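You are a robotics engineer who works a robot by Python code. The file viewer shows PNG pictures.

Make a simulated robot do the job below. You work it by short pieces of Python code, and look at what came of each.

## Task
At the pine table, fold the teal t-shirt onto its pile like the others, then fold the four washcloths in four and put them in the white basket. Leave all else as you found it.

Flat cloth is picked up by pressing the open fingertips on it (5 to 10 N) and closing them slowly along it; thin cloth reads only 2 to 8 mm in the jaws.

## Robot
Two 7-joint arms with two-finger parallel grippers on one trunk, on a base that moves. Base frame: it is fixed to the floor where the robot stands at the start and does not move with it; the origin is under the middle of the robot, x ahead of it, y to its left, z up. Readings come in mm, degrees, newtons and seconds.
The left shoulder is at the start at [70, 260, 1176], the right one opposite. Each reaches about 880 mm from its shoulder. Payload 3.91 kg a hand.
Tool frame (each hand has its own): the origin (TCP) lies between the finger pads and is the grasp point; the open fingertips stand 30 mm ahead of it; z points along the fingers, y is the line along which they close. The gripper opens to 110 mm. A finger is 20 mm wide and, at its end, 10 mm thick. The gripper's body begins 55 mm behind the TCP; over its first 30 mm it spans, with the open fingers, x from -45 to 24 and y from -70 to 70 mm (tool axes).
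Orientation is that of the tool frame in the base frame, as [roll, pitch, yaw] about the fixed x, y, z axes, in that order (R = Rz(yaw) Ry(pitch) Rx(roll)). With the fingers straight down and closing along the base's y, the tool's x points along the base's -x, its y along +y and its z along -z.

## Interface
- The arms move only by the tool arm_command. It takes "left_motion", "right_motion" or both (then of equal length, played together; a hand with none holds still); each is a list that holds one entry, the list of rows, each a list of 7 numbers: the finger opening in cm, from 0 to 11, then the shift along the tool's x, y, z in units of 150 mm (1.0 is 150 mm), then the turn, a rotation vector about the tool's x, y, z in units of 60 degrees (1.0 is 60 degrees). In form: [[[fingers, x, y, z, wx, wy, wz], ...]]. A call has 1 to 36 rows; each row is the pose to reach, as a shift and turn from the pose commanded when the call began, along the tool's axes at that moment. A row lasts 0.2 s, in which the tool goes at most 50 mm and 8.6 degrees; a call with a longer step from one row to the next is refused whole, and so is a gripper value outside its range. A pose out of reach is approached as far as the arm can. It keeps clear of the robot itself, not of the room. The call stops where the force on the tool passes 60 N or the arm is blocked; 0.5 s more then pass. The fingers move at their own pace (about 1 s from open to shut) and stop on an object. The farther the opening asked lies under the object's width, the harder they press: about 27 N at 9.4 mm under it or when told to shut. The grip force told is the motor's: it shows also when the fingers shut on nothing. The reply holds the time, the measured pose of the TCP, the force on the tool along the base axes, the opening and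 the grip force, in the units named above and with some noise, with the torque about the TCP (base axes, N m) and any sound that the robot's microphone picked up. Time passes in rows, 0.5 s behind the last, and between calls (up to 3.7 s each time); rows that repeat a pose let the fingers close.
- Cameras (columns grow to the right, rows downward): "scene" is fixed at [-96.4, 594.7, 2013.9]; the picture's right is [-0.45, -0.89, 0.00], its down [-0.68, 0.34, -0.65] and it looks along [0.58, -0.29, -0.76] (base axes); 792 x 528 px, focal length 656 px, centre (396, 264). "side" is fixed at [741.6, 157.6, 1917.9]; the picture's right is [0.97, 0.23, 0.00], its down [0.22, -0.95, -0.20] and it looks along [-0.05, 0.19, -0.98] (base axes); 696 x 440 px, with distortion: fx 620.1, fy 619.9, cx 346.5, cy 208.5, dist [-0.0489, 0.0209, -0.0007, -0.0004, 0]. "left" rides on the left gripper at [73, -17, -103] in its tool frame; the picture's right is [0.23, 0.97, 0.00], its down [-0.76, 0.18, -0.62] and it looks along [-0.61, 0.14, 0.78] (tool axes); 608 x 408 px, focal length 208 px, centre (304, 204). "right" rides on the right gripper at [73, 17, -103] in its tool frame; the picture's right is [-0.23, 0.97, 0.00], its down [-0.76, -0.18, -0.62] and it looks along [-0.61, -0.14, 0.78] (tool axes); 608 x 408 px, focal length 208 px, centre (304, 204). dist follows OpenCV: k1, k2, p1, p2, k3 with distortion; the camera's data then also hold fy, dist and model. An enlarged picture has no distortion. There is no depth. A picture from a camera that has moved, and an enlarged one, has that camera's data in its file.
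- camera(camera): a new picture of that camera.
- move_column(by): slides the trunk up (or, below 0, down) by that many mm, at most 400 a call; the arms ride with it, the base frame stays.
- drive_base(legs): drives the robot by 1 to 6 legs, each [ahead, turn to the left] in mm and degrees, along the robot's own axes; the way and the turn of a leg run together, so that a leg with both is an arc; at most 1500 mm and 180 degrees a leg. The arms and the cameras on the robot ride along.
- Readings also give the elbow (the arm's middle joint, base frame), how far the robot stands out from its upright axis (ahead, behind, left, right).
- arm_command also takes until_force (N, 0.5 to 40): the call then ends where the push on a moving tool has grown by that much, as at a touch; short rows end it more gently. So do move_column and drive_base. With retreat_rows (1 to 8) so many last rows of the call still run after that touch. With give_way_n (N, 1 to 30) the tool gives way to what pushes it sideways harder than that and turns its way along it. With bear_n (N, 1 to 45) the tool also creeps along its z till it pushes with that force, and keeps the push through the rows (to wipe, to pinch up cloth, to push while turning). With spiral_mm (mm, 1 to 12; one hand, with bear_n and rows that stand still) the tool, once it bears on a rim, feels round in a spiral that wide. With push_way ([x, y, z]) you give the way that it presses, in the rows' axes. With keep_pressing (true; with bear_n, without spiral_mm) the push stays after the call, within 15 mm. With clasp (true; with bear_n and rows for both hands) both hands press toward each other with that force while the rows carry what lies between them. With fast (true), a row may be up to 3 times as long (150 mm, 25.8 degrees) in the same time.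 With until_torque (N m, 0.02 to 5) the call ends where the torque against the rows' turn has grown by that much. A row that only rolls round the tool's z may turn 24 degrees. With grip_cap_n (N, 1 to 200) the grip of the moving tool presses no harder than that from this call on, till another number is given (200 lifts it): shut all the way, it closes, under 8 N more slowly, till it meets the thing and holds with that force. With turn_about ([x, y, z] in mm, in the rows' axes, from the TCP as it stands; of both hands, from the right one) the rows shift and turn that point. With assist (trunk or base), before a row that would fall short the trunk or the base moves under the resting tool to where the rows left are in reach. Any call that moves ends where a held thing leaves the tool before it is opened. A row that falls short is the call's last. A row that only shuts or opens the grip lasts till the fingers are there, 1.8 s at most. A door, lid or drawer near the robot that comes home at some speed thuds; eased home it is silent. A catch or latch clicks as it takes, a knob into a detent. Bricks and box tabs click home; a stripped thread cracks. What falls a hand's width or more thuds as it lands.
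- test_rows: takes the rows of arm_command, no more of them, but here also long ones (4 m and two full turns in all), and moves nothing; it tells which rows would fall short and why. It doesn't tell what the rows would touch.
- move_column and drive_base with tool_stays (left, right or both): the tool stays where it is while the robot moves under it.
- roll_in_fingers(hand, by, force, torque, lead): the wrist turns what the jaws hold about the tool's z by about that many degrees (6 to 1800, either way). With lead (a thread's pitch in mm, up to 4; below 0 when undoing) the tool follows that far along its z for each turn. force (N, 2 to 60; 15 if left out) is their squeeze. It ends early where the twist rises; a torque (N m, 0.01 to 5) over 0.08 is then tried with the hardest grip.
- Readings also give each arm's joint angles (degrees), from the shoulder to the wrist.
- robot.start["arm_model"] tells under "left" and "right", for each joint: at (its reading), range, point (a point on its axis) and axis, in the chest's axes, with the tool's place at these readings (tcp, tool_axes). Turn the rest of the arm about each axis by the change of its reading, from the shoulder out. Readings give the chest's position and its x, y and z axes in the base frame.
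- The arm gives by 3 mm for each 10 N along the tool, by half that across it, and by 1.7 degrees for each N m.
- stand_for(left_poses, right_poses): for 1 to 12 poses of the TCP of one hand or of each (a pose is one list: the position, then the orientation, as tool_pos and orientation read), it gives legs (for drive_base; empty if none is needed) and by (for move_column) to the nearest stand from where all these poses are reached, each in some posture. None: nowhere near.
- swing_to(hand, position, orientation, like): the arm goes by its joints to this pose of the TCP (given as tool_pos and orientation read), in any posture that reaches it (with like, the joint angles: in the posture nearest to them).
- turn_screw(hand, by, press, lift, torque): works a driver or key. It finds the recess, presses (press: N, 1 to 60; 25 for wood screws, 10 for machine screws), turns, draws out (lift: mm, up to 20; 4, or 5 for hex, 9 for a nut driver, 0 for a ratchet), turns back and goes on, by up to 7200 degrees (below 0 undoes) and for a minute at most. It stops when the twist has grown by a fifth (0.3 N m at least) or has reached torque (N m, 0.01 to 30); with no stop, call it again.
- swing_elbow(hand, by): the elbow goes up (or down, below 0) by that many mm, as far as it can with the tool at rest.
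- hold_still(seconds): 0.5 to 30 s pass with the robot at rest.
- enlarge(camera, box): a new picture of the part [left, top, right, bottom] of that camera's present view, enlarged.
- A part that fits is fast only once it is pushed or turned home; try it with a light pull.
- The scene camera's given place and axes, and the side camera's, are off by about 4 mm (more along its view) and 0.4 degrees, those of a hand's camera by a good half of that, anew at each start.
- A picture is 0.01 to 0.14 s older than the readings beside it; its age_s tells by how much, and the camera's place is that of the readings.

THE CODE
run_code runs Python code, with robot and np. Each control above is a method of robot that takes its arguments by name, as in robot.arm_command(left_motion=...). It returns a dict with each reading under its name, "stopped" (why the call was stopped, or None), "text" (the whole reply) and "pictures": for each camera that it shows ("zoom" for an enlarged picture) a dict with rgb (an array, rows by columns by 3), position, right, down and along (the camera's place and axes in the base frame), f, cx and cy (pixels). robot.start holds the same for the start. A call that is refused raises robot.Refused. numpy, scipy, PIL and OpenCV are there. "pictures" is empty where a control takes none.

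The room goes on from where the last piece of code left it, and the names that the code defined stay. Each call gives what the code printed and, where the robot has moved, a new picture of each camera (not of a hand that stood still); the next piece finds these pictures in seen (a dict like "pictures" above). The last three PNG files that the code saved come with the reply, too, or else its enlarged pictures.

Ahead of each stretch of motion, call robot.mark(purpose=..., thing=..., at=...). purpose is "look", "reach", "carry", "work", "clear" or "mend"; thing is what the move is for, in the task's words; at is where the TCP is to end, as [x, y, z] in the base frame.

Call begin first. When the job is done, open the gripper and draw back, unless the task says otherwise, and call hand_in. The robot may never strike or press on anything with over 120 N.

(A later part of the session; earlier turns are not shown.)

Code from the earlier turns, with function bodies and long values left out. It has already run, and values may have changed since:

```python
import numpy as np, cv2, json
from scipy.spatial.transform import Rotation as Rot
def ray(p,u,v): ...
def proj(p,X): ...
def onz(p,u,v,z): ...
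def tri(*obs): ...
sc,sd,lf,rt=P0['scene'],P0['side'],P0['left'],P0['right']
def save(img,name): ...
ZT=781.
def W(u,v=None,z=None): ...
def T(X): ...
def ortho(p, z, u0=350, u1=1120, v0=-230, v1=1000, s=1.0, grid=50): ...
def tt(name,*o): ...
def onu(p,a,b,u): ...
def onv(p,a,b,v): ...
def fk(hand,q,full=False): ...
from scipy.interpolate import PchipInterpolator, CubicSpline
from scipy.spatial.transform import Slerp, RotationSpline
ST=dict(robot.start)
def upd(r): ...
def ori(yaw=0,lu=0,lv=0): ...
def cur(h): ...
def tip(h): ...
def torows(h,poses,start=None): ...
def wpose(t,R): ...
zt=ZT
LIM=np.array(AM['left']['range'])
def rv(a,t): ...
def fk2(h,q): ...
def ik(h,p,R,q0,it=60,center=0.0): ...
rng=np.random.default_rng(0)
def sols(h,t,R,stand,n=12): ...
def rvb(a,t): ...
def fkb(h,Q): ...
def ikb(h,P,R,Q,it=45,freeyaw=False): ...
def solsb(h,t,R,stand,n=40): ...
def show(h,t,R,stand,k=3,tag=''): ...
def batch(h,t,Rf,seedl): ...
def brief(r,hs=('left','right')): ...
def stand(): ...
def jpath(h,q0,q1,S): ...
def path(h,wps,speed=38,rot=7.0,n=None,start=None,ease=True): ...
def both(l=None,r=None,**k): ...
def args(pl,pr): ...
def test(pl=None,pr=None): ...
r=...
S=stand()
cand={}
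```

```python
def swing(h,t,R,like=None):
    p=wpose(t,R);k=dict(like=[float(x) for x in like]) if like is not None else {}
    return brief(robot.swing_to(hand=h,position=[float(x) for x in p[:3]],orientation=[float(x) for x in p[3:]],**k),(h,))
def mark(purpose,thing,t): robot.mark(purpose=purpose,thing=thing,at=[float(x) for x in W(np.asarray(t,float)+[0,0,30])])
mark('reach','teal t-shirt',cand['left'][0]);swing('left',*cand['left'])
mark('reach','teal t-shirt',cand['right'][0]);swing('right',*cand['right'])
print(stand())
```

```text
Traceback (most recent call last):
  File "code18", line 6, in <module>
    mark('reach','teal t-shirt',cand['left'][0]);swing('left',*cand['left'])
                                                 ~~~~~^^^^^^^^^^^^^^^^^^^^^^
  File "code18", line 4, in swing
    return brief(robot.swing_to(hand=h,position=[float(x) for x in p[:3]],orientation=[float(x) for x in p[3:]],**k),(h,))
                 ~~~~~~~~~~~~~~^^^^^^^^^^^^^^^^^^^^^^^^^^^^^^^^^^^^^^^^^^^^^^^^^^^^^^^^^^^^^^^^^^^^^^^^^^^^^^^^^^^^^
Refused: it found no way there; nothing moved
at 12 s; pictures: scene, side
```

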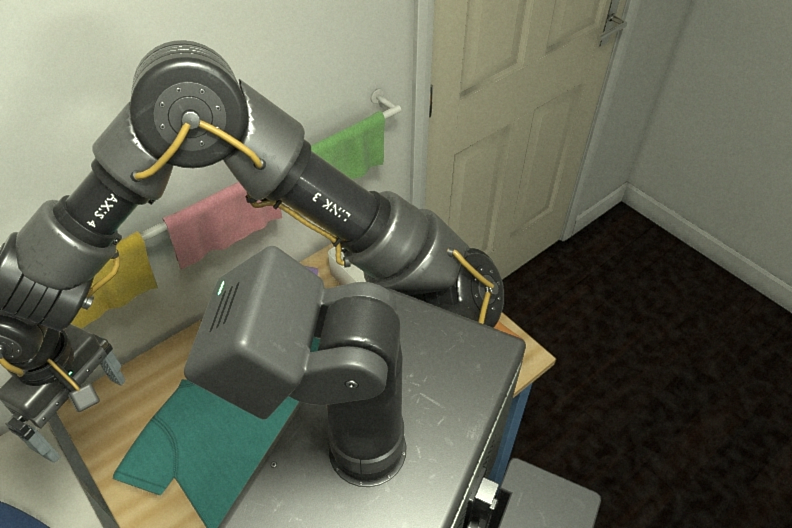

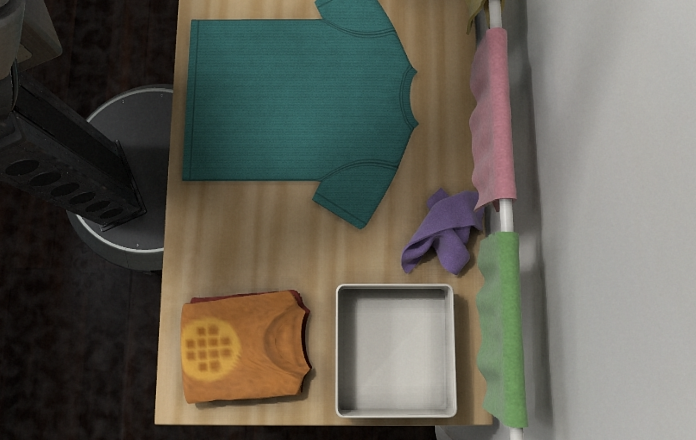

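```python
def dev(h,q1,S):
    q0=np.array(ST[h+'_joint angles']);a=np.linspace(0,1,21)[:,None]
    t,R,pts,_=fkb(h,q0*(1-a)+a*q1);d=t[-1]-t[0];s=np.clip((t-t[0])@d/(d@d),0,1)
    return np.linalg.norm(t-t[0]-s[:,None]*d,axis=1).max(),min(t[0,2],t[-1,2])-t[:,2].min()
def allsols(h,t,R,stand,n=60):
    Rh=Rot.from_euler('z',stand[3],degrees=True).as_matrix()
    p=Rh.T@(np.array(t,float)-30*R[:,2]-np.array(stand[:3]));Rr=Rh.T@R
    Q,e,m,pts=ikb(h,np.tile(p,(n,1)),np.tile(Rr,(n,1,1)),rng.uniform(LIM[:,0],LIM[:,1],(n,7)),it=50)
    return [(m[i],Q[i]) for i in range(n) if e[i]<1.5]
for h,t,R,tag in [('left',[460,600,zt+105],ori(0,-12),0),('left',[460,680,zt+130],ori(0,-15),0),('left',[460,750,zt+150],ori(0,-20),0),('left',[470,800,zt+180],ori(0,-20),0),('right',[750,640,zt+110],ori(0,-15),0),('right',[750,640,zt+110],ori(180,-15),180),('right',[750,640,zt+200],ori(0,-25),0),('right',[750,640,zt+200],ori(180,-25),180)]:
    o=sorted([(np.round(dev(h,q,S)).tolist(),round(m),q.round().astype(int).tolist()) for m,q in allsols(h,t,R,S)])
    print(h,t,tag);last=None
    for x in o:
        if last is None or np.abs(np.array(x[2])-last).max()>25: print('    ',x);last=np.array(x[2])
```

```text
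left [460, 600, 886.0] 0
     ([202.0, 1.0], 7, [77, -8, -130, 122, -66, -42, -165])
     ([214.0, 9.0], 8, [28, 17, -97, 123, 60, -107, 16])
     ([235.0, 33.0], 11, [2, 13, -58, 124, 8, -104, 27])
     ([256.0, 51.0], 10, [-10, 1, -34, 124, -27, -105, 35])
left [460, 680, 911.0] 0
     ([175.0, 0.0], 10, [24, 28, -86, 131, 59, -105, 5])
     ([191.0, 12.0], 11, [-3, 16, -44, 131, 16, -104, 7])
     ([204.0, 23.0], 11, [-13, 0, -20, 131, -14, -104, 8])
left [460, 750, 931.0] 0
     ([151.0, 0.0], 9, [9, 31, -60, 135, 59, -101, -16])
     ([162.0, 3.0], 9, [-10, 11, -24, 135, 23, -102, -19])
     ([187.0, 9.0], 8, [82, 26, -129, 135, -56, -54, 164])
left [470, 800, 961.0] 0
     ([152.0, 0.0], 5, [7, 29, -44, 136, 60, -110, -30])
     ([161.0, 0.0], 4, [-3, 13, -20, 136, 34, -111, -32])
     ([177.0, 8.0], 8, [85, 39, -123, 136, -54, -46, 150])
right [750, 640, 891.0] 0
     ([62.0, 0.0], 10, [85, -10, -133, 68, -53, -4, -162])
     ([154.0, 0.0], 2, [60, -2, -74, 57, -82, -48, 165])
     ([263.0, 0.0], 15, [35, -8, -25, 67, -57, -94, 108])
     ([288.0, 0.0], 16, [30, -7, -32, 74, -22, -96, 78])
     ([336.0, 0.0], 13, [33, -10, -48, 68, 54, -95, 18])
right [750, 640, 891.0] 180
     ([79.0, 0.0], 17, [80, -6, -120, 66, -62, -12, 10])
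     ([264.0, 0.0], 15, [35, -8, -25, 67, -56, -94, -73])
     ([291.0, 0.0], 16, [30, -7, -33, 75, -16, -96, -107])
     ([319.0, 0.0], 16, [31, -7, -45, 73, 33, -95, -145])
     ([388.0, 0.0], 4, [35, -18, -40, 58, 80, -86, 167])
right [750, 640, 981.0] 0
     ([39.0, 0.0], 13, [95, -10, -127, 83, -65, -13, -151])
     ([276.0, 0.0], 8, [34, -3, -44, 90, -6, -107, 72])
     ([277.0, 0.0], 7, [32, -7, -32, 88, -34, -108, 88])
     ([277.0, 0.0], 7, [40, 0, -60, 88, 31, -108, 49])
     ([281.0, 0.0], 4, [45, 0, -71, 84, 58, -111, 33])
right [750, 640, 981.0] 180
     ([41.0, 0.0], 14, [94, -9, -125, 83, -67, -14, 28])
     ([276.0, 0.0], 8, [34, -3, -42, 90, -9, -107, -106])
     ([277.0, 0.0], 6, [32, -9, -29, 87, -41, -109, -88])
     ([278.0, 0.0], 6, [42, 0, -65, 87, 42, -109, -137])
at 12 s; pictures: none, as the robot has not moved
```

```python
mark('reach','teal t-shirt',[460,700,zt+135])
for t,lk in [([460,700,zt+135],[0,19,-47,132,25,-104,2]),([460,750,zt+150],[0,20,-42,135,40,-102,-17])]:
    try: swing('left',t,ori(0,-16),lk);break
    except robot.Refused as e: print(e)
mark('reach','teal t-shirt',[760,645,zt+100])
swing('right',[760,645,zt+100],ori(180,-15),[78,-6,-118,64,-62,-12,8])
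print(stand())
```

```text
it found no way there; nothing moved
it found no way there; nothing moved
   right tip [760.4 645.1 880.9] w 110.1 g 0.0 F [ 0.1 -0.  -0.1] q [78, -7, -118, 59, -62, -13, 4]
(np.float64(210.66004809666842), np.float64(435.70746394330837), 1375.7, np.float64(24.400000000000002))
at 16 s; pictures: scene, right, side
```

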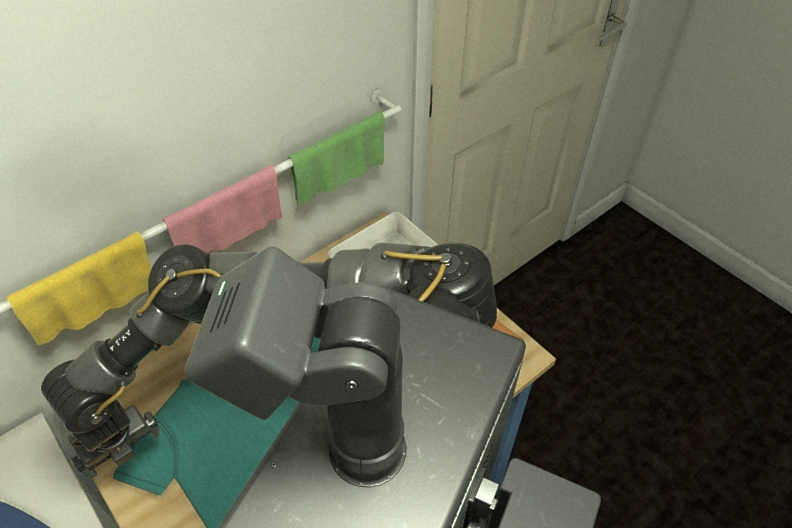

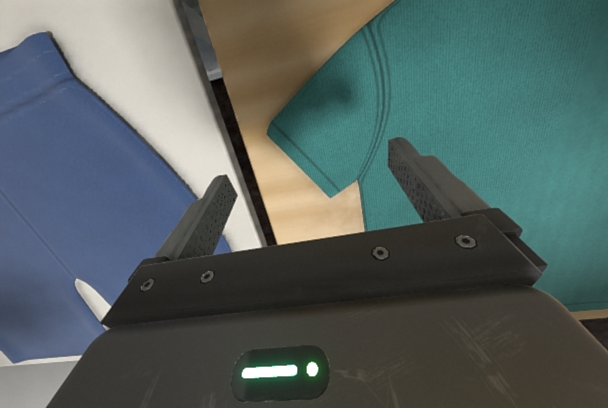

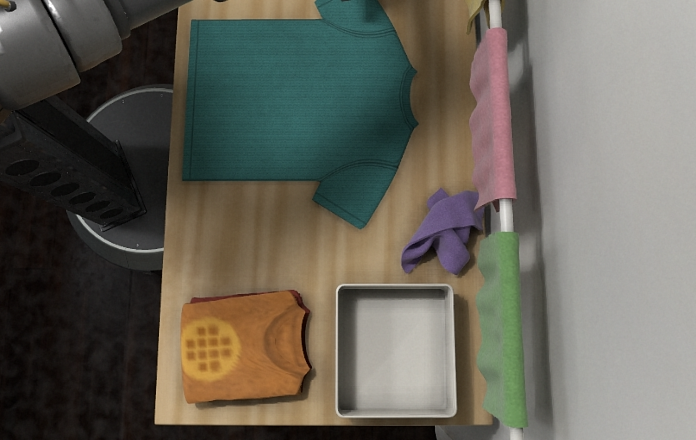

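```python
def tl(h,poses):
    r=robot.test_rows(**{h+'_motion':torows(h,poses)});print('TEST',r['text'][:330])
for mid in ([460,800,zt+250],[520,800,zt+200],[450,950,zt+130]):
    print(mid)
    tl('left',[(mid,ori(100,-10),40),([458,580,zt+60],ori(180),40),([458,572,zt],ori(180),40),([458,530,zt+50],ori(180),0),([458,480,zt+10],ori(180),0)])
tl('right',[([780,650,zt],ori(180,-10),40),([780,630,zt+70],ori(180,-10),40),([780,530,zt+100],ori(180,-10),0),([780,410,zt+10],ori(180,-10),0)])
tl('right',[([780,650,zt],ori(180,0),40),([780,630,zt+70],ori(180,0),40),([780,530,zt+100],ori(180,0),0),([780,410,zt+10],ori(180,0),0)])
for t,R in [([460,600,zt+105],ori(180,-5)),([460,700,zt+135],ori(180,-10)),([460,700,zt+135],ori(120,-10))]:
    o=sorted([(np.round(dev('left',q,S)).tolist(),round(m),q.round().astype(int).tolist()) for m,q in allsols('left',t,R,S)])
    print(t);last=None
    for x in o:
        if last is None or np.abs(np.array(x[2])-last).max()>25: print('    ',x);last=np.array(x[2])
```

```text
[460, 800, 1031.0]
TEST left hand would fall short: row 1, 2, 3, 4, 5 (row 1: joint 5, 7 at its end (1 is at the shoulder); short by 211.0 mm and 62.0 degrees; another posture of the arm reaches the last pose; with assist the robot looks for a place from which the rows are in reach)
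[520, 800, 981.0]
TEST left hand would fall short: row 1, 2, 3, 4, 5 (row 1: joint 7 at its end (1 is at the shoulder); short by 251.0 mm and 62.0 degrees; another posture of the arm reaches the last pose; with assist the robot looks for a place from which the rows are in reach)
[450, 950, 911.0]
TEST left hand would fall short: row 1, 2, 3, 4, 5 (row 1: joint 7 at its end (1 is at the shoulder); short by 232.0 mm and 56.0 degrees; another posture of the arm reaches the last pose; with assist the robot looks for a place from which the rows are in reach)
TEST every row is in reach
TEST every row is in reach
[460, 600, 886.0]
     ([195.0, 0.0], 18, [78, -5, -126, 119, -65, -32, 7])
     ([240.0, 26.0], 2, [15, 13, -73, 120, 39, -113, -167])
     ([259.0, 49.0], 4, [-5, 2, -41, 121, -9, -111, -156])
[460, 700, 916.0]
     ([185.0, 3.0], 14, [82, 13, -127, 130, -63, -40, -3])
[460, 700, 916.0]
     ([182.0, 3.0], 14, [83, 12, -129, 130, -60, -40, -63])
     ([185.0, 1.0], 3, [22, 27, -78, 130, 61, -112, 117])
     ([185.0, 3.0], 14, [82, 13, -127, 130, -63, -40, -63])
     ([189.0, 4.0], 3, [12, 24, -62, 130, 45, -112, 118])
     ([198.0, 12.0], 4, [-2, 13, -37, 130, 17, -111, 119])
     ([208.0, 21.0], 4, [-10, -3, -16, 130, -12, -111, 121])
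at 16 s; pictures: scene, side
```

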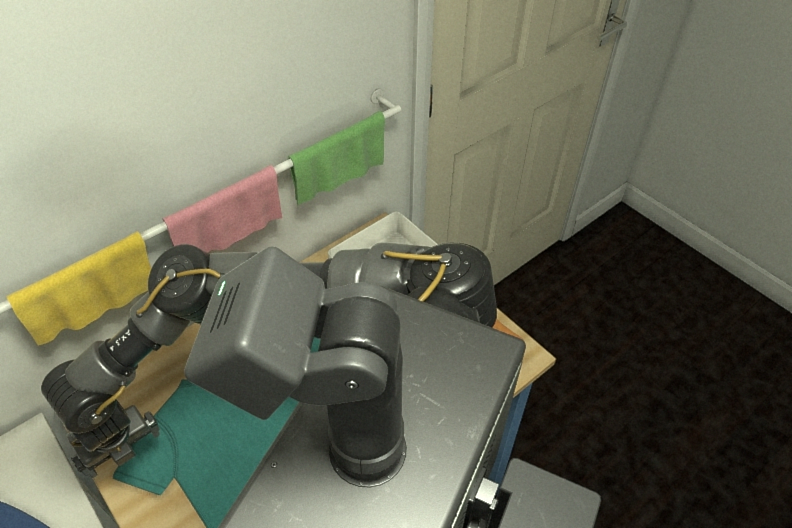

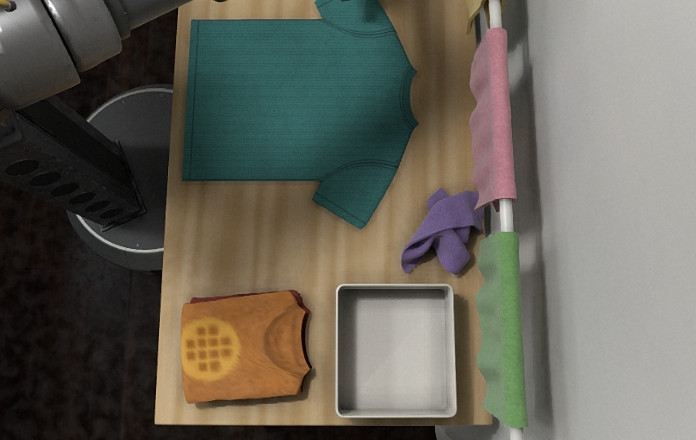

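```python
for mid in ([460,800,zt+250],[520,800,zt+200],[450,950,zt+130]):
    print(mid)
    tl('left',[(mid,ori(-80,-10),40),([458,580,zt+60],ori(180),40),([458,572,zt],ori(180),40),([458,530,zt+50],ori(180),0),([458,480,zt+10],ori(180),0)])
def trace(h,poses,q,S):
    Rh=Rot.from_euler('z',S[3],degrees=True).as_matrix();q=np.array([q],float)
    for t,R,w in poses:
        p=Rh.T@(np.array(t,float)-30*R[:,2]-np.array(S[:3]))
        q,e,m,pts=ikb(h,p[None],(Rh.T@R)[None],q,it=30);print('   ',np.round(t),'err',e.round(1),'m',m.round(),q[0].round().astype(int).tolist(),(Rh@pts[0,3]+S[:3]).round())
trace('left',[([458,572,zt],ori(180),40),([458,560,zt+35],ori(180),40),([458,530,zt+50],ori(180),0),([458,490,zt+30],ori(180),0),([458,480,zt+10],ori(180),0),([458,460,zt+70],ori(180),0)],[78,-5,-126,119,-65,-32,7],S)
```

```text
[460, 800, 1031.0]
TEST left hand would fall short: row 1, 2, 3, 4, 5 (row 1: joint 1, 2 at its end (1 is at the shoulder); short by 29.0 mm and 11.0 degrees; another posture of the arm reaches the last pose; with assist the robot looks for a place from which the rows are in reach)
[520, 800, 981.0]
TEST left hand would fall short: row 1, 2, 3, 4, 5 (row 1: joint 1, 2 at its end (1 is at the shoulder); short by 84.0 mm and 28.0 degrees; another posture of the arm reaches the last pose; with assist the robot looks for a place from which the rows are in reach)
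[450, 950, 911.0]
TEST left hand would fall short: row 1, 2, 3, 4, 5 (row 1: joint 1, 2 at its end (1 is at the shoulder); short by 48.0 mm and 16.0 degrees; another posture of the arm reaches the last pose; with assist the robot looks for a place from which the rows are in reach)
    [458. 572. 781.] err [0.] m [20.] [60, -3, -122, 95, -63, -33, -16] [ 474.  791. 1172.]
    [458. 560. 816.] err [0.] m [17.] [64, -6, -122, 101, -67, -31, -7] [ 493.  778. 1198.]
    [458. 530. 831.] err [0.] m [12.] [65, -11, -122, 101, -68, -29, -1] [ 504.  747. 1209.]
    [458. 490. 811.] err [0.] m [8.] [59, -15, -119, 92, -71, -30, -5] [ 492.  712. 1180.]
    [458. 480. 791.] err [0.] m [8.] [55, -15, -118, 87, -71, -33, -10] [ 477.  706. 1158.]
    [458. 460. 851.] err [0.] m [2.] [64, -21, -118, 95, -74, -26, 4] [ 508.  680. 1212.]
at 16 s; pictures: scene, side
```

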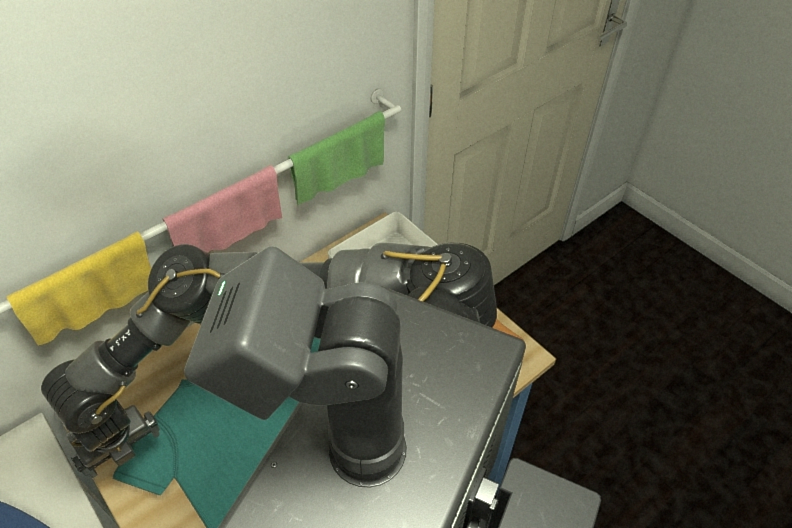

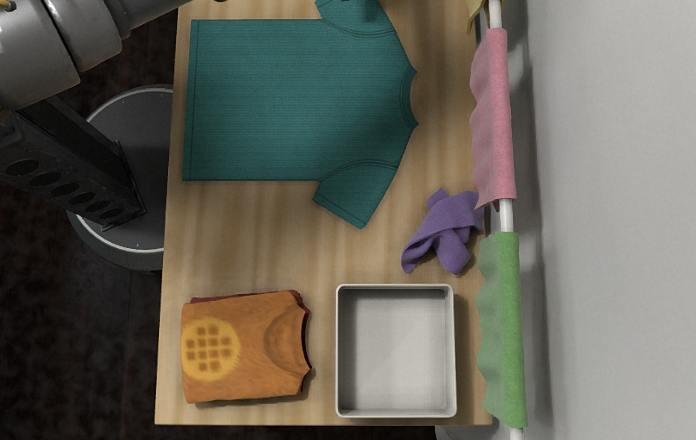

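```python
for t,lk in [([460,610,zt+110],[78,-4,-126,120,-65,-33,6]),([460,700,zt+135],[82,13,-127,130,-63,-40,-3]),([470,780,zt+170],[84,30,-125,134,-60,-45,-20])]:
    try:
        mark('reach','teal t-shirt',t);swing('left',t,ori(180,-5),lk);break
    except robot.Refused as e: print(e)
print(stand())
```

```text
it found no way there; nothing moved
it found no way there; nothing moved
it found no way there; nothing moved
(np.float64(210.66004809666842), np.float64(435.70746394330837), 1375.7, np.float64(24.400000000000002))
at 16 s; pictures: scene, side
```

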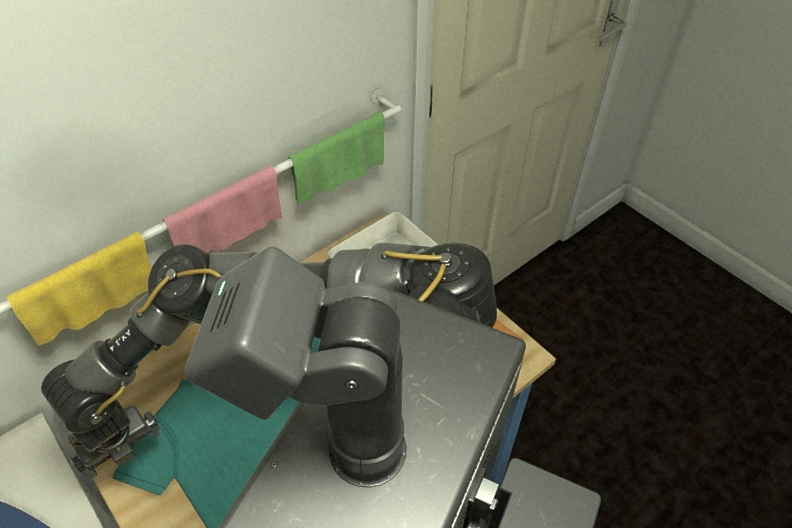

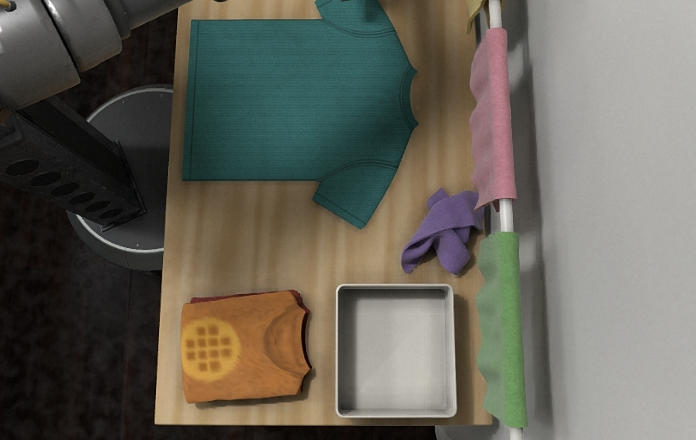

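```python
pl_=robot.camera(camera='left')['pictures']['left']
print([T(onz(pl_,a,b,0)).round() for a,b in [(400,143),(555,0)]],[T(onz(pl_,a,b,781)).round() for a,b in [(465,215),(220,0)]])
save(pl_['rgb'],'a.png')
for t,R in [([520,850,1000],ori(180,-5)),([540,880,1060],ori(180,-5)),([500,900,1100],ori(180,-5)),([520,800,1050],ori(180,-5)),([520,720,960],ori(180,-5)),([520,720,1050],ori(180,-5))]:
    o=sorted([(np.round(dev('left',q,S)).tolist(),round(m),q.round().astype(int).tolist()) for m,q in allsols('left',t,R,S,100)])
    print(t);last=None
    for x in o:
        if last is None or np.abs(np.array(x[2])-last).max()>25: print('    ',x);last=np.array(x[2])
```

```text
[array([ 423., 1776.,    0.]), array([-448., 1771.,   -0.])] [array([ 419., 1710.,  781.]), array([429., 751., 781.])]
[520, 850, 1000]
     ([164.0, 14.0], 22, [100, 35, -125, 119, -58, -11, -35])
[540, 880, 1060]
     ([156.0, 29.0], 23, [108, 38, -124, 117, -61, -1, -39])
     ([674.0, 67.0], 1, [119, -22, 146, 118, 42, 2, -19])
[500, 900, 1100]
     ([10.0, 0.0], 7, [-57, 140, 41, 125, -52, 3, -38])
     ([147.0, 36.0], 20, [116, 45, -126, 124, -63, 2, -39])
     ([667.0, 68.0], 3, [123, -20, 139, 125, 47, 3, -28])
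[520, 800, 1050]
     ([148.0, 15.0], 17, [107, 28, -124, 127, -59, -7, -21])
[520, 720, 960]
     ([168.0, 4.0], 22, [93, 14, -125, 122, -57, -19, -12])
[520, 720, 1050]
     ([137.0, 5.0], 14, [108, 14, -124, 130, -56, -9, -5])
at 16 s; pictures: a.png
```

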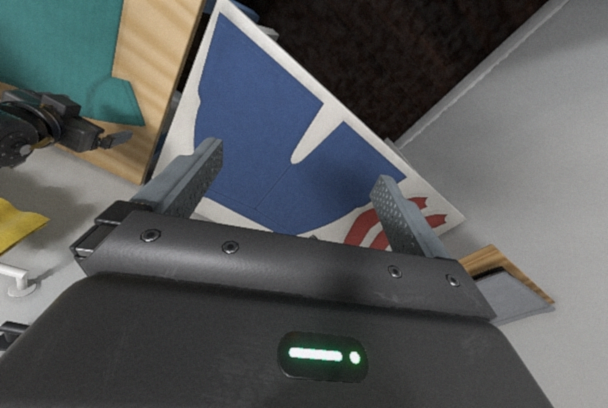

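```python
for t,lk in [([490,690,990],[98,11,-125,128,-58,-18,-5]),([510,720,1050],[108,14,-124,130,-56,-9,-5]),([520,800,1050],[107,28,-124,127,-59,-7,-21]),([520,880,1060],[108,38,-124,117,-61,-1,-39])]:
    try:
        mark('reach','teal t-shirt',t);swing('left',t,ori(180,-5),lk);break
    except robot.Refused as e: print(e)
print(stand())
```

```text
it found no way there; nothing moved
it found no way there; nothing moved
it found no way there; nothing moved
   left tip [ 519.9  880.5 1059.4] w 110.1 g 0.0 F [ 0.  -0.3 -0.3] q [106, 41, -121, 120, -64, -3, -38]
(np.float64(210.66004809666842), np.float64(435.70746394330837), 1376.9, np.float64(24.400000000000002))
at 21 s; pictures: scene, left, side
```

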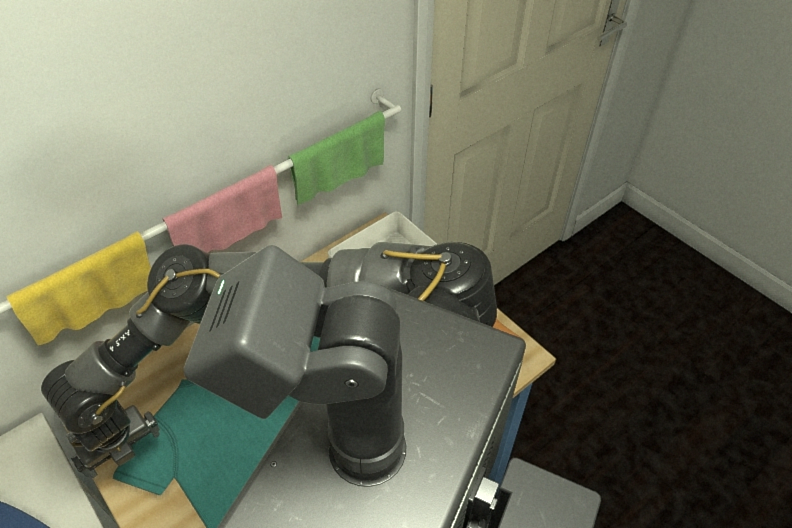

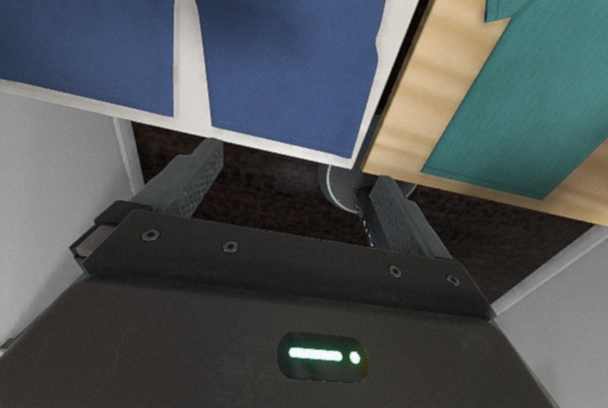

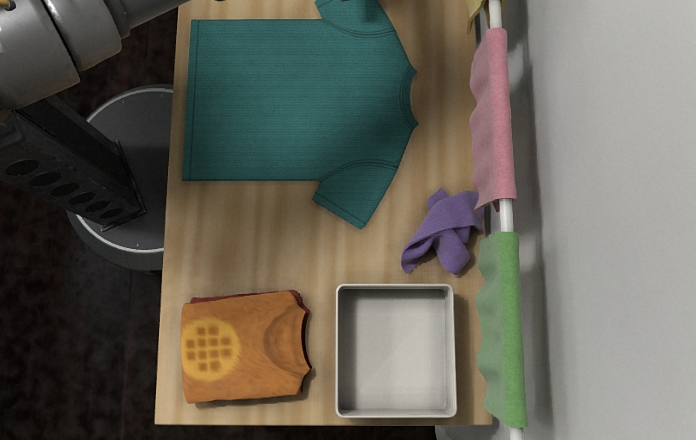

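```python
def go(pl=None,pr=None,check=True,**k):
    a=args(pl,pr)
    if check:
        t=robot.test_rows(**a)
        if 'every row is in reach' not in t['text'] or 'short' in t['text']:
            print('TEST',t['text']);raise RuntimeError('not in reach')
    r=robot.arm_command(**a,**k);brief(r,[h for h,p in (('left',pl),('right',pr)) if p]);return r
mark('reach','teal t-shirt',[462,572,zt+20])
pl,pr=both([([470,600,zt+70],ori(180),40),([462,572,zt+20],ori(180),40)],[([778,647,zt+50],ori(180,-4),42),([781,647,zt+20],ori(180),42)])
r=go(pl,pr)
PL=r['pictures'];print(PL.keys())
save(ortho(PL['left'],ZT+3,u0=400,u1=600,v0=480,v1=680,s=4,grid=10*2),'a.png')
save(ortho(PL['right'],ZT+3,u0=680,u1=880,v0=540,v1=740,s=4,grid=20),'b.png')
```

```text
left joints allow a turn about the tool's z of: [170.0, -190.0] / right joints allow a turn about the tool's z of: [80.0, -70.0]
   left tip [462.8 571.  801.4] w 39.9 g 0.1 F [ 0.2 -0.   0.1] q [65, -5, -125, 99, -61, -30, -10]
   right tip [780.  646.3 800.8] w 41.7 g 0.1 F [0.  0.2 0.2] q [49, -12, -25, 20, -30, -67, -103]
dict_keys([])
Traceback (most recent call last):
  File "code26", line 13, in <module>
    save(ortho(PL['left'],ZT+3,u0=400,u1=600,v0=480,v1=680,s=4,grid=10*2),'a.png')
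               ~~^^^^^^^^
KeyError: 'left'
at 27 s; pictures: scene, right, left, side
```

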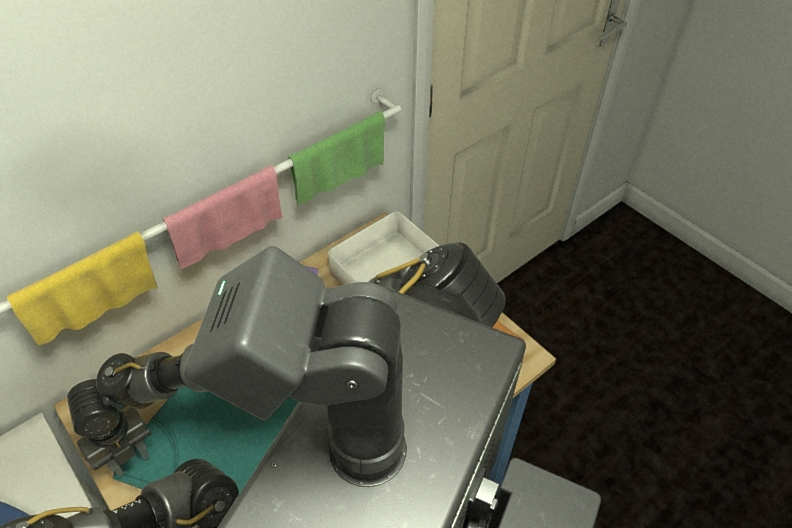

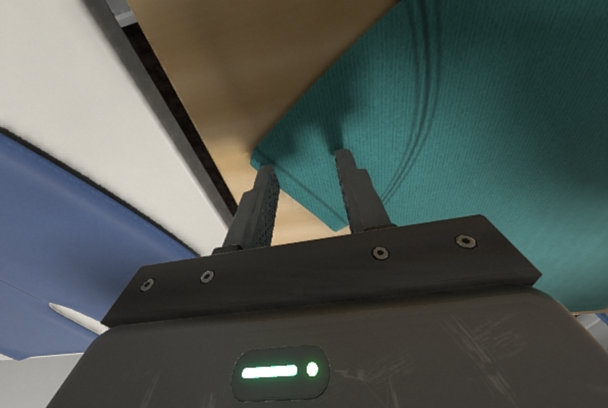

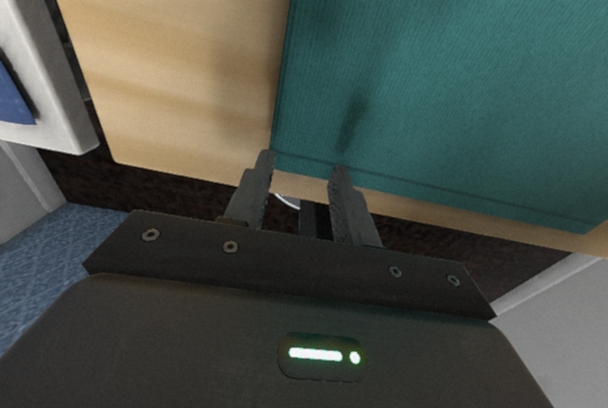

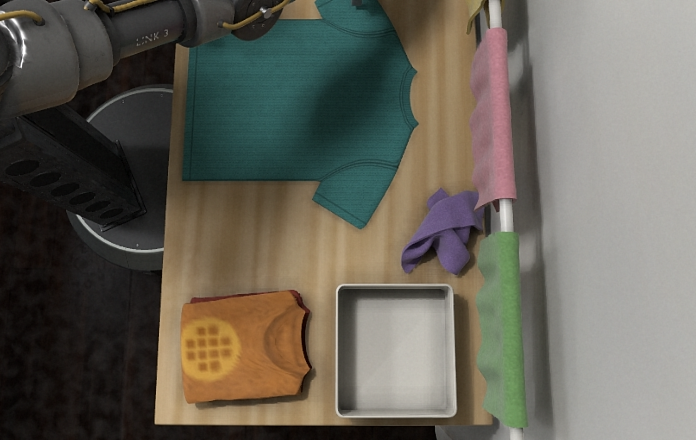

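```python
def cam(c): return robot.camera(camera=c)['pictures'][c]
def foot(im,t,R,w,u1,v1,s):
    for sg in (1,-1):
        q=[np.array(t)+R[:,0]*a+R[:,1]*sg*(w/2+b) for a,b in [(-10,0),(10,0),(10,10),(-10,10)]]
        cv2.polylines(im,[np.array([[(v1-x[1])*s,(u1-x[0])*s] for x in q]).round().astype(np.int32)],True,(255,255,0),1)
    return im
def look(h,z=None,half=100,s=3.5,p=None):
    p=p or cam(h);t=tip(h);R=cur(h)[1];u1=round(t[0]+half);v1=round(t[1]+half)
    return foot(ortho(p,z or ZT+3,u1-2*half,u1,v1-2*half,v1,s,20),t,R,ST[h+'_width'],u1,v1,s)
save(np.hstack([look('left'),look('right')]),'a.png')
pLh,pRh=seen['left'],seen['right']
```

```text
at 27 s; pictures: a.png
```

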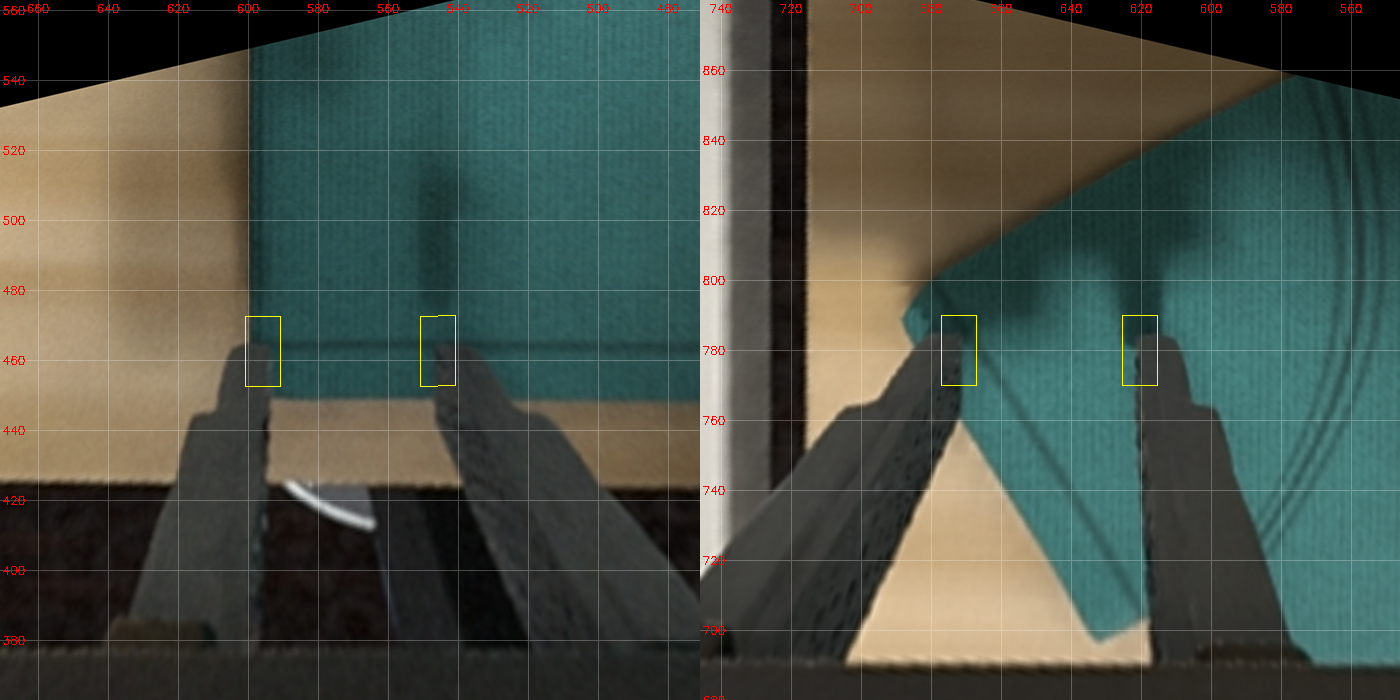

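```python
mark('reach','teal t-shirt',[462,573,zt])
tL=np.array([462,573,zt+7.]);tR=np.array([785,649,zt+7.]);RL=ori(180);RR=ori(180,-4)
pl=[(tL+[0,0,6],RL,40)]+[(tL,RL,40)]*6;pr=[(tR+[0,0,6],RR,42)]+[(tR,RR,42)]*6
tl('right',[(tR-[0,0,12],RR,42)])
r=go(pl,pr,bear_n=7);print(r['text'])
```

```text
TEST every row is in reach
   left joints allow a turn about the tool's z of: [170.0, -200.0] / right joints allow a turn about the tool's z of: [60.0, -50.0]
   left tip [461.5 572.7 782.3] w 39.9 g 0.0 F [0.8 1.5 8.3] q [63, -4, -126, 96, -58, -30, -14]
   right tip [785.9 650.3 782.7] w 41.7 g 0.0 F [-1.2 -0.6  7.4] q [51, -15, -26, 11, -16, -60, -114]
time_s: 28.2
left_tool_pos: [318.7, 663.1, 812.3]
left_orientation: [179.8, 0.3, 13.0]
left_wrist_force: [0.4, 1.6, 8.3]
left_mean force: [0.68, 0.7, 4.89]
left_ft_torque: [-0.1, -0.01, 0.01]
left_width: 39.9
left_grasp_force: 0.0
left_joint angles: [62.9, -4.5, -126.2, 95.6, -58.5, -29.6, -14.2]
left_elbow: [294.0, 874.0, 1189.0]
right_tool_pos: [614.7, 812.0, 812.6]
right_orientation: [-179.8, -3.8, 13.3]
right_wrist_force: [-1.0, -0.9, 7.4]
right_mean force: [-0.51, -0.74, 5.82]
right_ft_torque: [-0.03, 0.05, 0.01]
right_width: 41.7
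right_grasp_force: 0.0
right_joint angles: [50.9, -15.4, -25.9, 11.2, -15.8, -59.5, -113.7]
right_elbow: [486.0, 578.0, 1170.0]
left joints allow a turn about the tool's z of: [170.0, -200.0]
right joints allow a turn about the tool's z of: [60.0, -50.0]
trunk travel left (down, up): [-886.0, 54.0]
robot x, y, heading: [105.6, 472.3, 37.6]
stands out: [690.0, 280.0, 320.0, 330.0]
chest position: [104.0, 469.7, 1376.2]
chest axes: [[0.7932, 0.6089, 0.001], [-0.6089, 0.7932, -0.0002], [-0.0009, -0.0005, 1.0]]
at 28 s; pictures: scene, right, left, side
```

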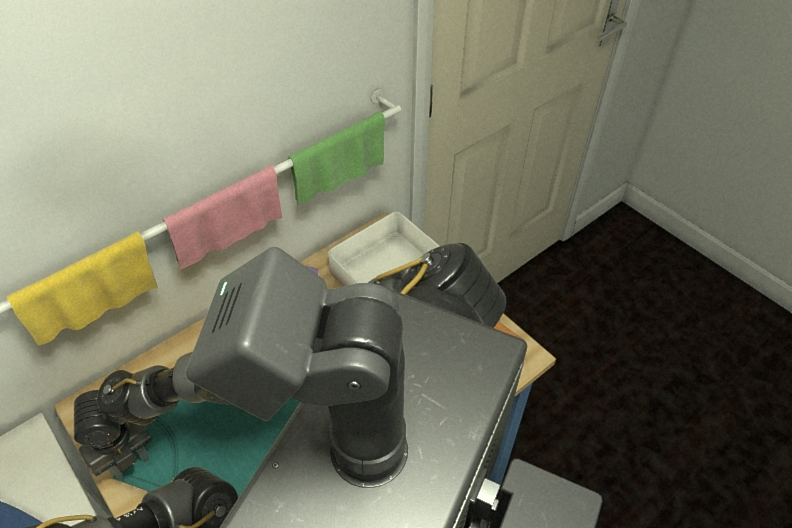

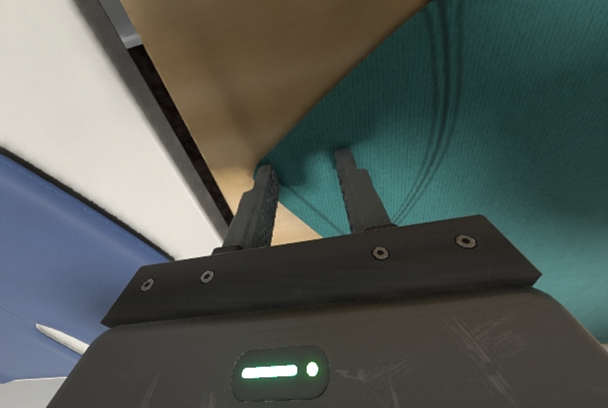

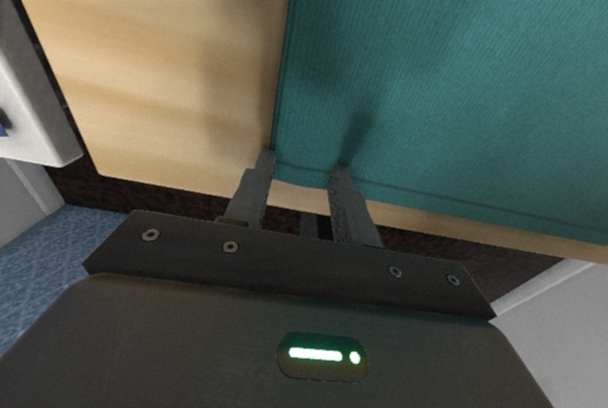

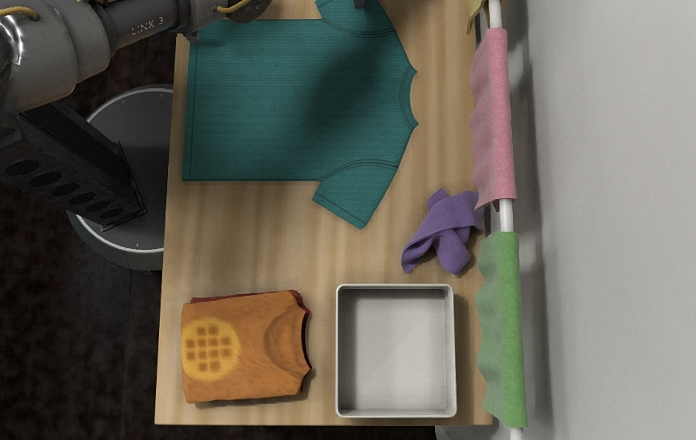

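```python
def closing(h,shift,n=8,hold=2):
    t=tip(h);R=cur(h)[1];w=ST[h+'_width']
    return [(t+np.array(shift,float)*min(1,(i+1)/n),R,w*max(0,1-(i+1)/n)) for i in range(n+hold)]
mark('work','teal t-shirt',tip('left')+[0,-18,0])
r=go(closing('left',[0,-18,0]),closing('right',[0,-19,0]),bear_n=7)
def hz(h,box=(214,90,394,250)): return robot.enlarge(camera=h,box=list(box))['pictures']['zoom']['rgb']
save(np.hstack([hz('left'),hz('right')]),'a.png')
```

```text
left joints allow a turn about the tool's z of: [170.0, -200.0] / right joints allow a turn about the tool's z of: [100.0, -80.0]
   left tip [461.6 556.4 782.5] w 6.6 g 3.2 F [0.6 1.4 7. ] q [62, -7, -126, 94, -60, -30, -13]
   right tip [786.5 632.9 782.7] w 3.6 g 26.8 F [-0.1  1.3  7.8] q [48, -10, -32, 21, -32, -61, -98]
at 31 s; pictures: scene, right, left, side, a.png
```

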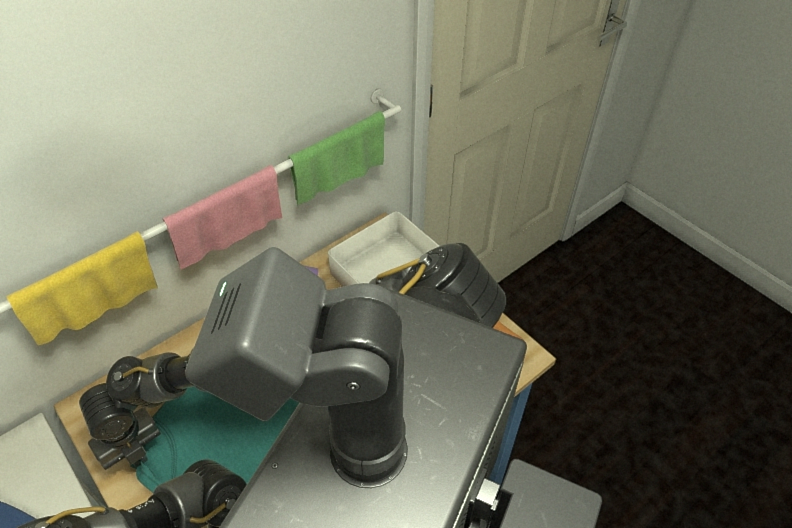

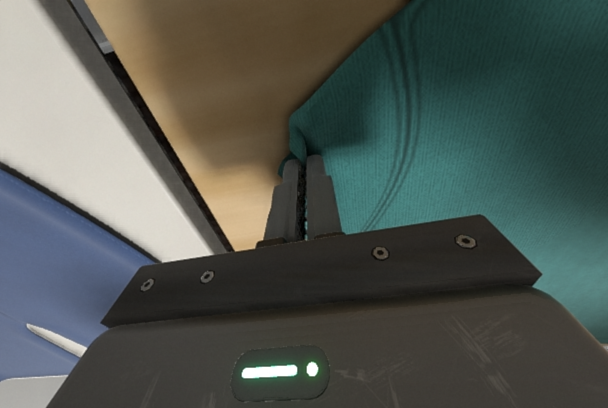

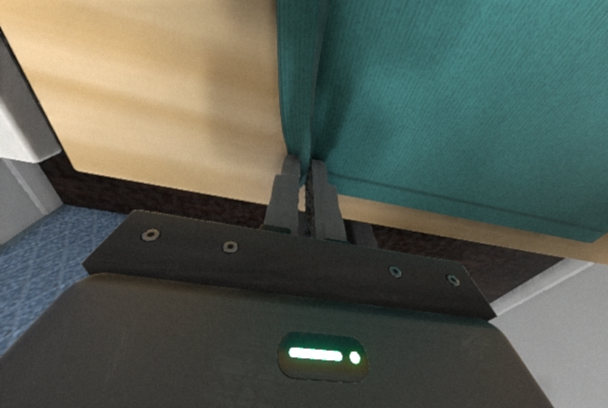

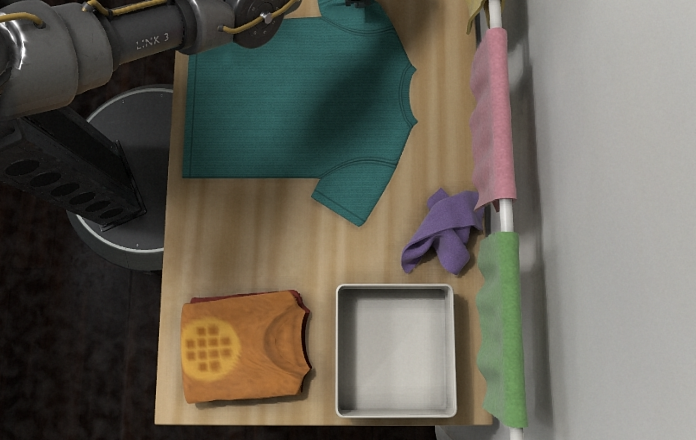

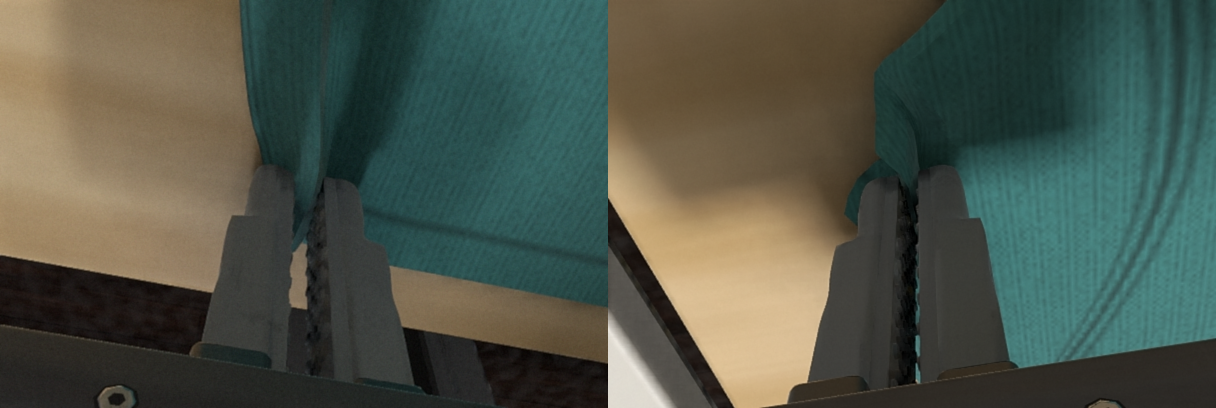

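```python
r=robot.camera(camera='side');print(r['text'],r.keys())
save(ortho(r['pictures']['side'],ZT+2,u0=400,u1=950,v0=140,v1=700,s=1.6,grid=20),'a.png')
save(np.hstack([hz('left',(264,120,344,200)),hz('right',(264,120,344,200))]),'b.png')
```

```text
taken dict_keys(['stopped', 'text', 'taken', 'pictures'])
at 31 s; pictures: a.png, b.png
```

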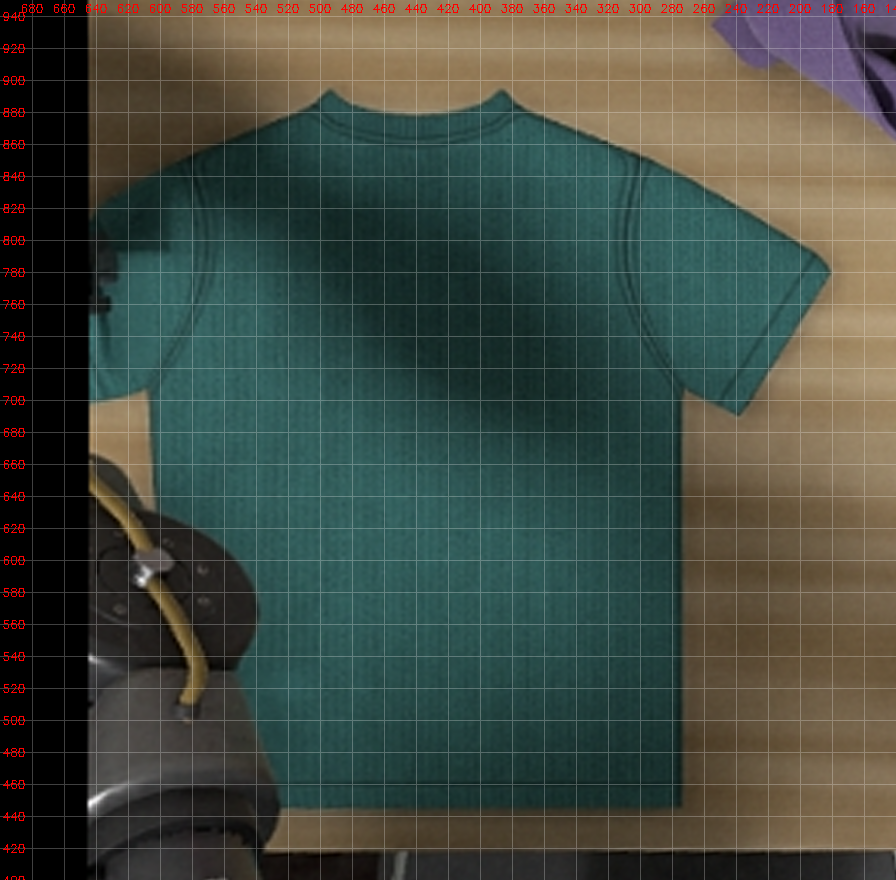

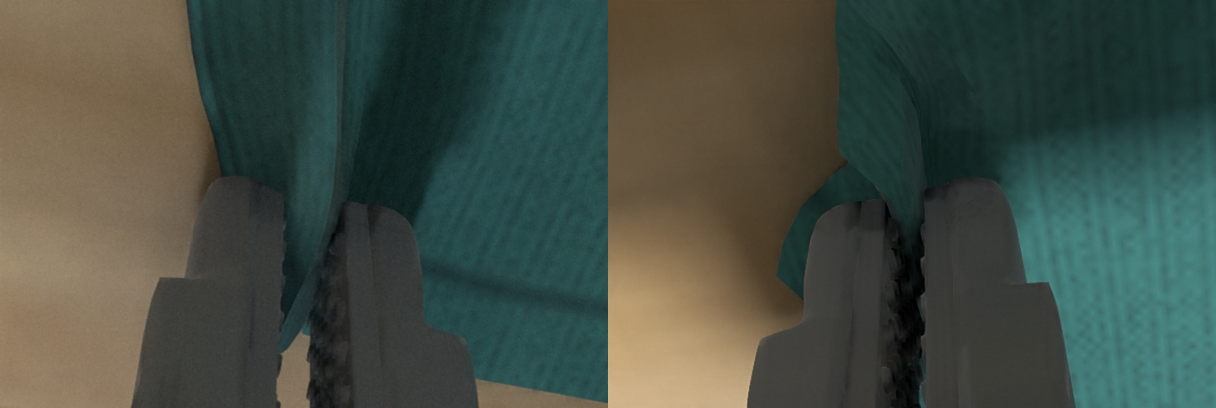

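```python
def arc(h,end,H,n=13,R1=None,pre=1):
    t=tip(h);R=cur(h)[1];end=np.array(end,float);R1=R if R1 is None else R1
    sl=Slerp([0,1],Rot.from_matrix([R,R1]));out=[(t,R,0)]*pre
    vv=np.minimum(1,np.minimum((np.arange(n)+1)/2.5,(n-np.arange(n))/2.5));A=np.cumsum(vv)/vv.sum()
    for a in A:
        a=min(a,1);b=(1-np.cos(np.pi*a))/2;out.append((t+(end-t)*b+[0,0,H*np.sin(np.pi*a)],sl(a).as_matrix(),0))
    return out
mark('work','teal t-shirt',[462,507,zt+16])
r=go(arc('left',[462,507,zt+16],22),arc('right',[786,434,zt+18],80))
def top(box=(400,950,140,700),s=1.6,z=ZT+4,c='side',p=None,grid=20): return ortho(p or cam(c),z,box[0],box[1],box[2],box[3],s,grid)
save(top(),'a.png')
```

```text
left joints allow a turn about the tool's z of: [170.0, -190.0] / right joints allow a turn about the tool's z of: [320.0, -170.0]
   left tip [462.1 505.5 794.7] w 3.9 g 27.6 F [ 0.5 -0.3  0.4] q [59, -12, -121, 91, -67, -30, -9]
   right tip [785.3 431.3 796.5] w 3.6 g 26.4 F [-0.  -0.1  0.3] q [22, 4, 2, 71, -63, -89, -96]
at 34 s; pictures: scene, right, left, side, a.png
```

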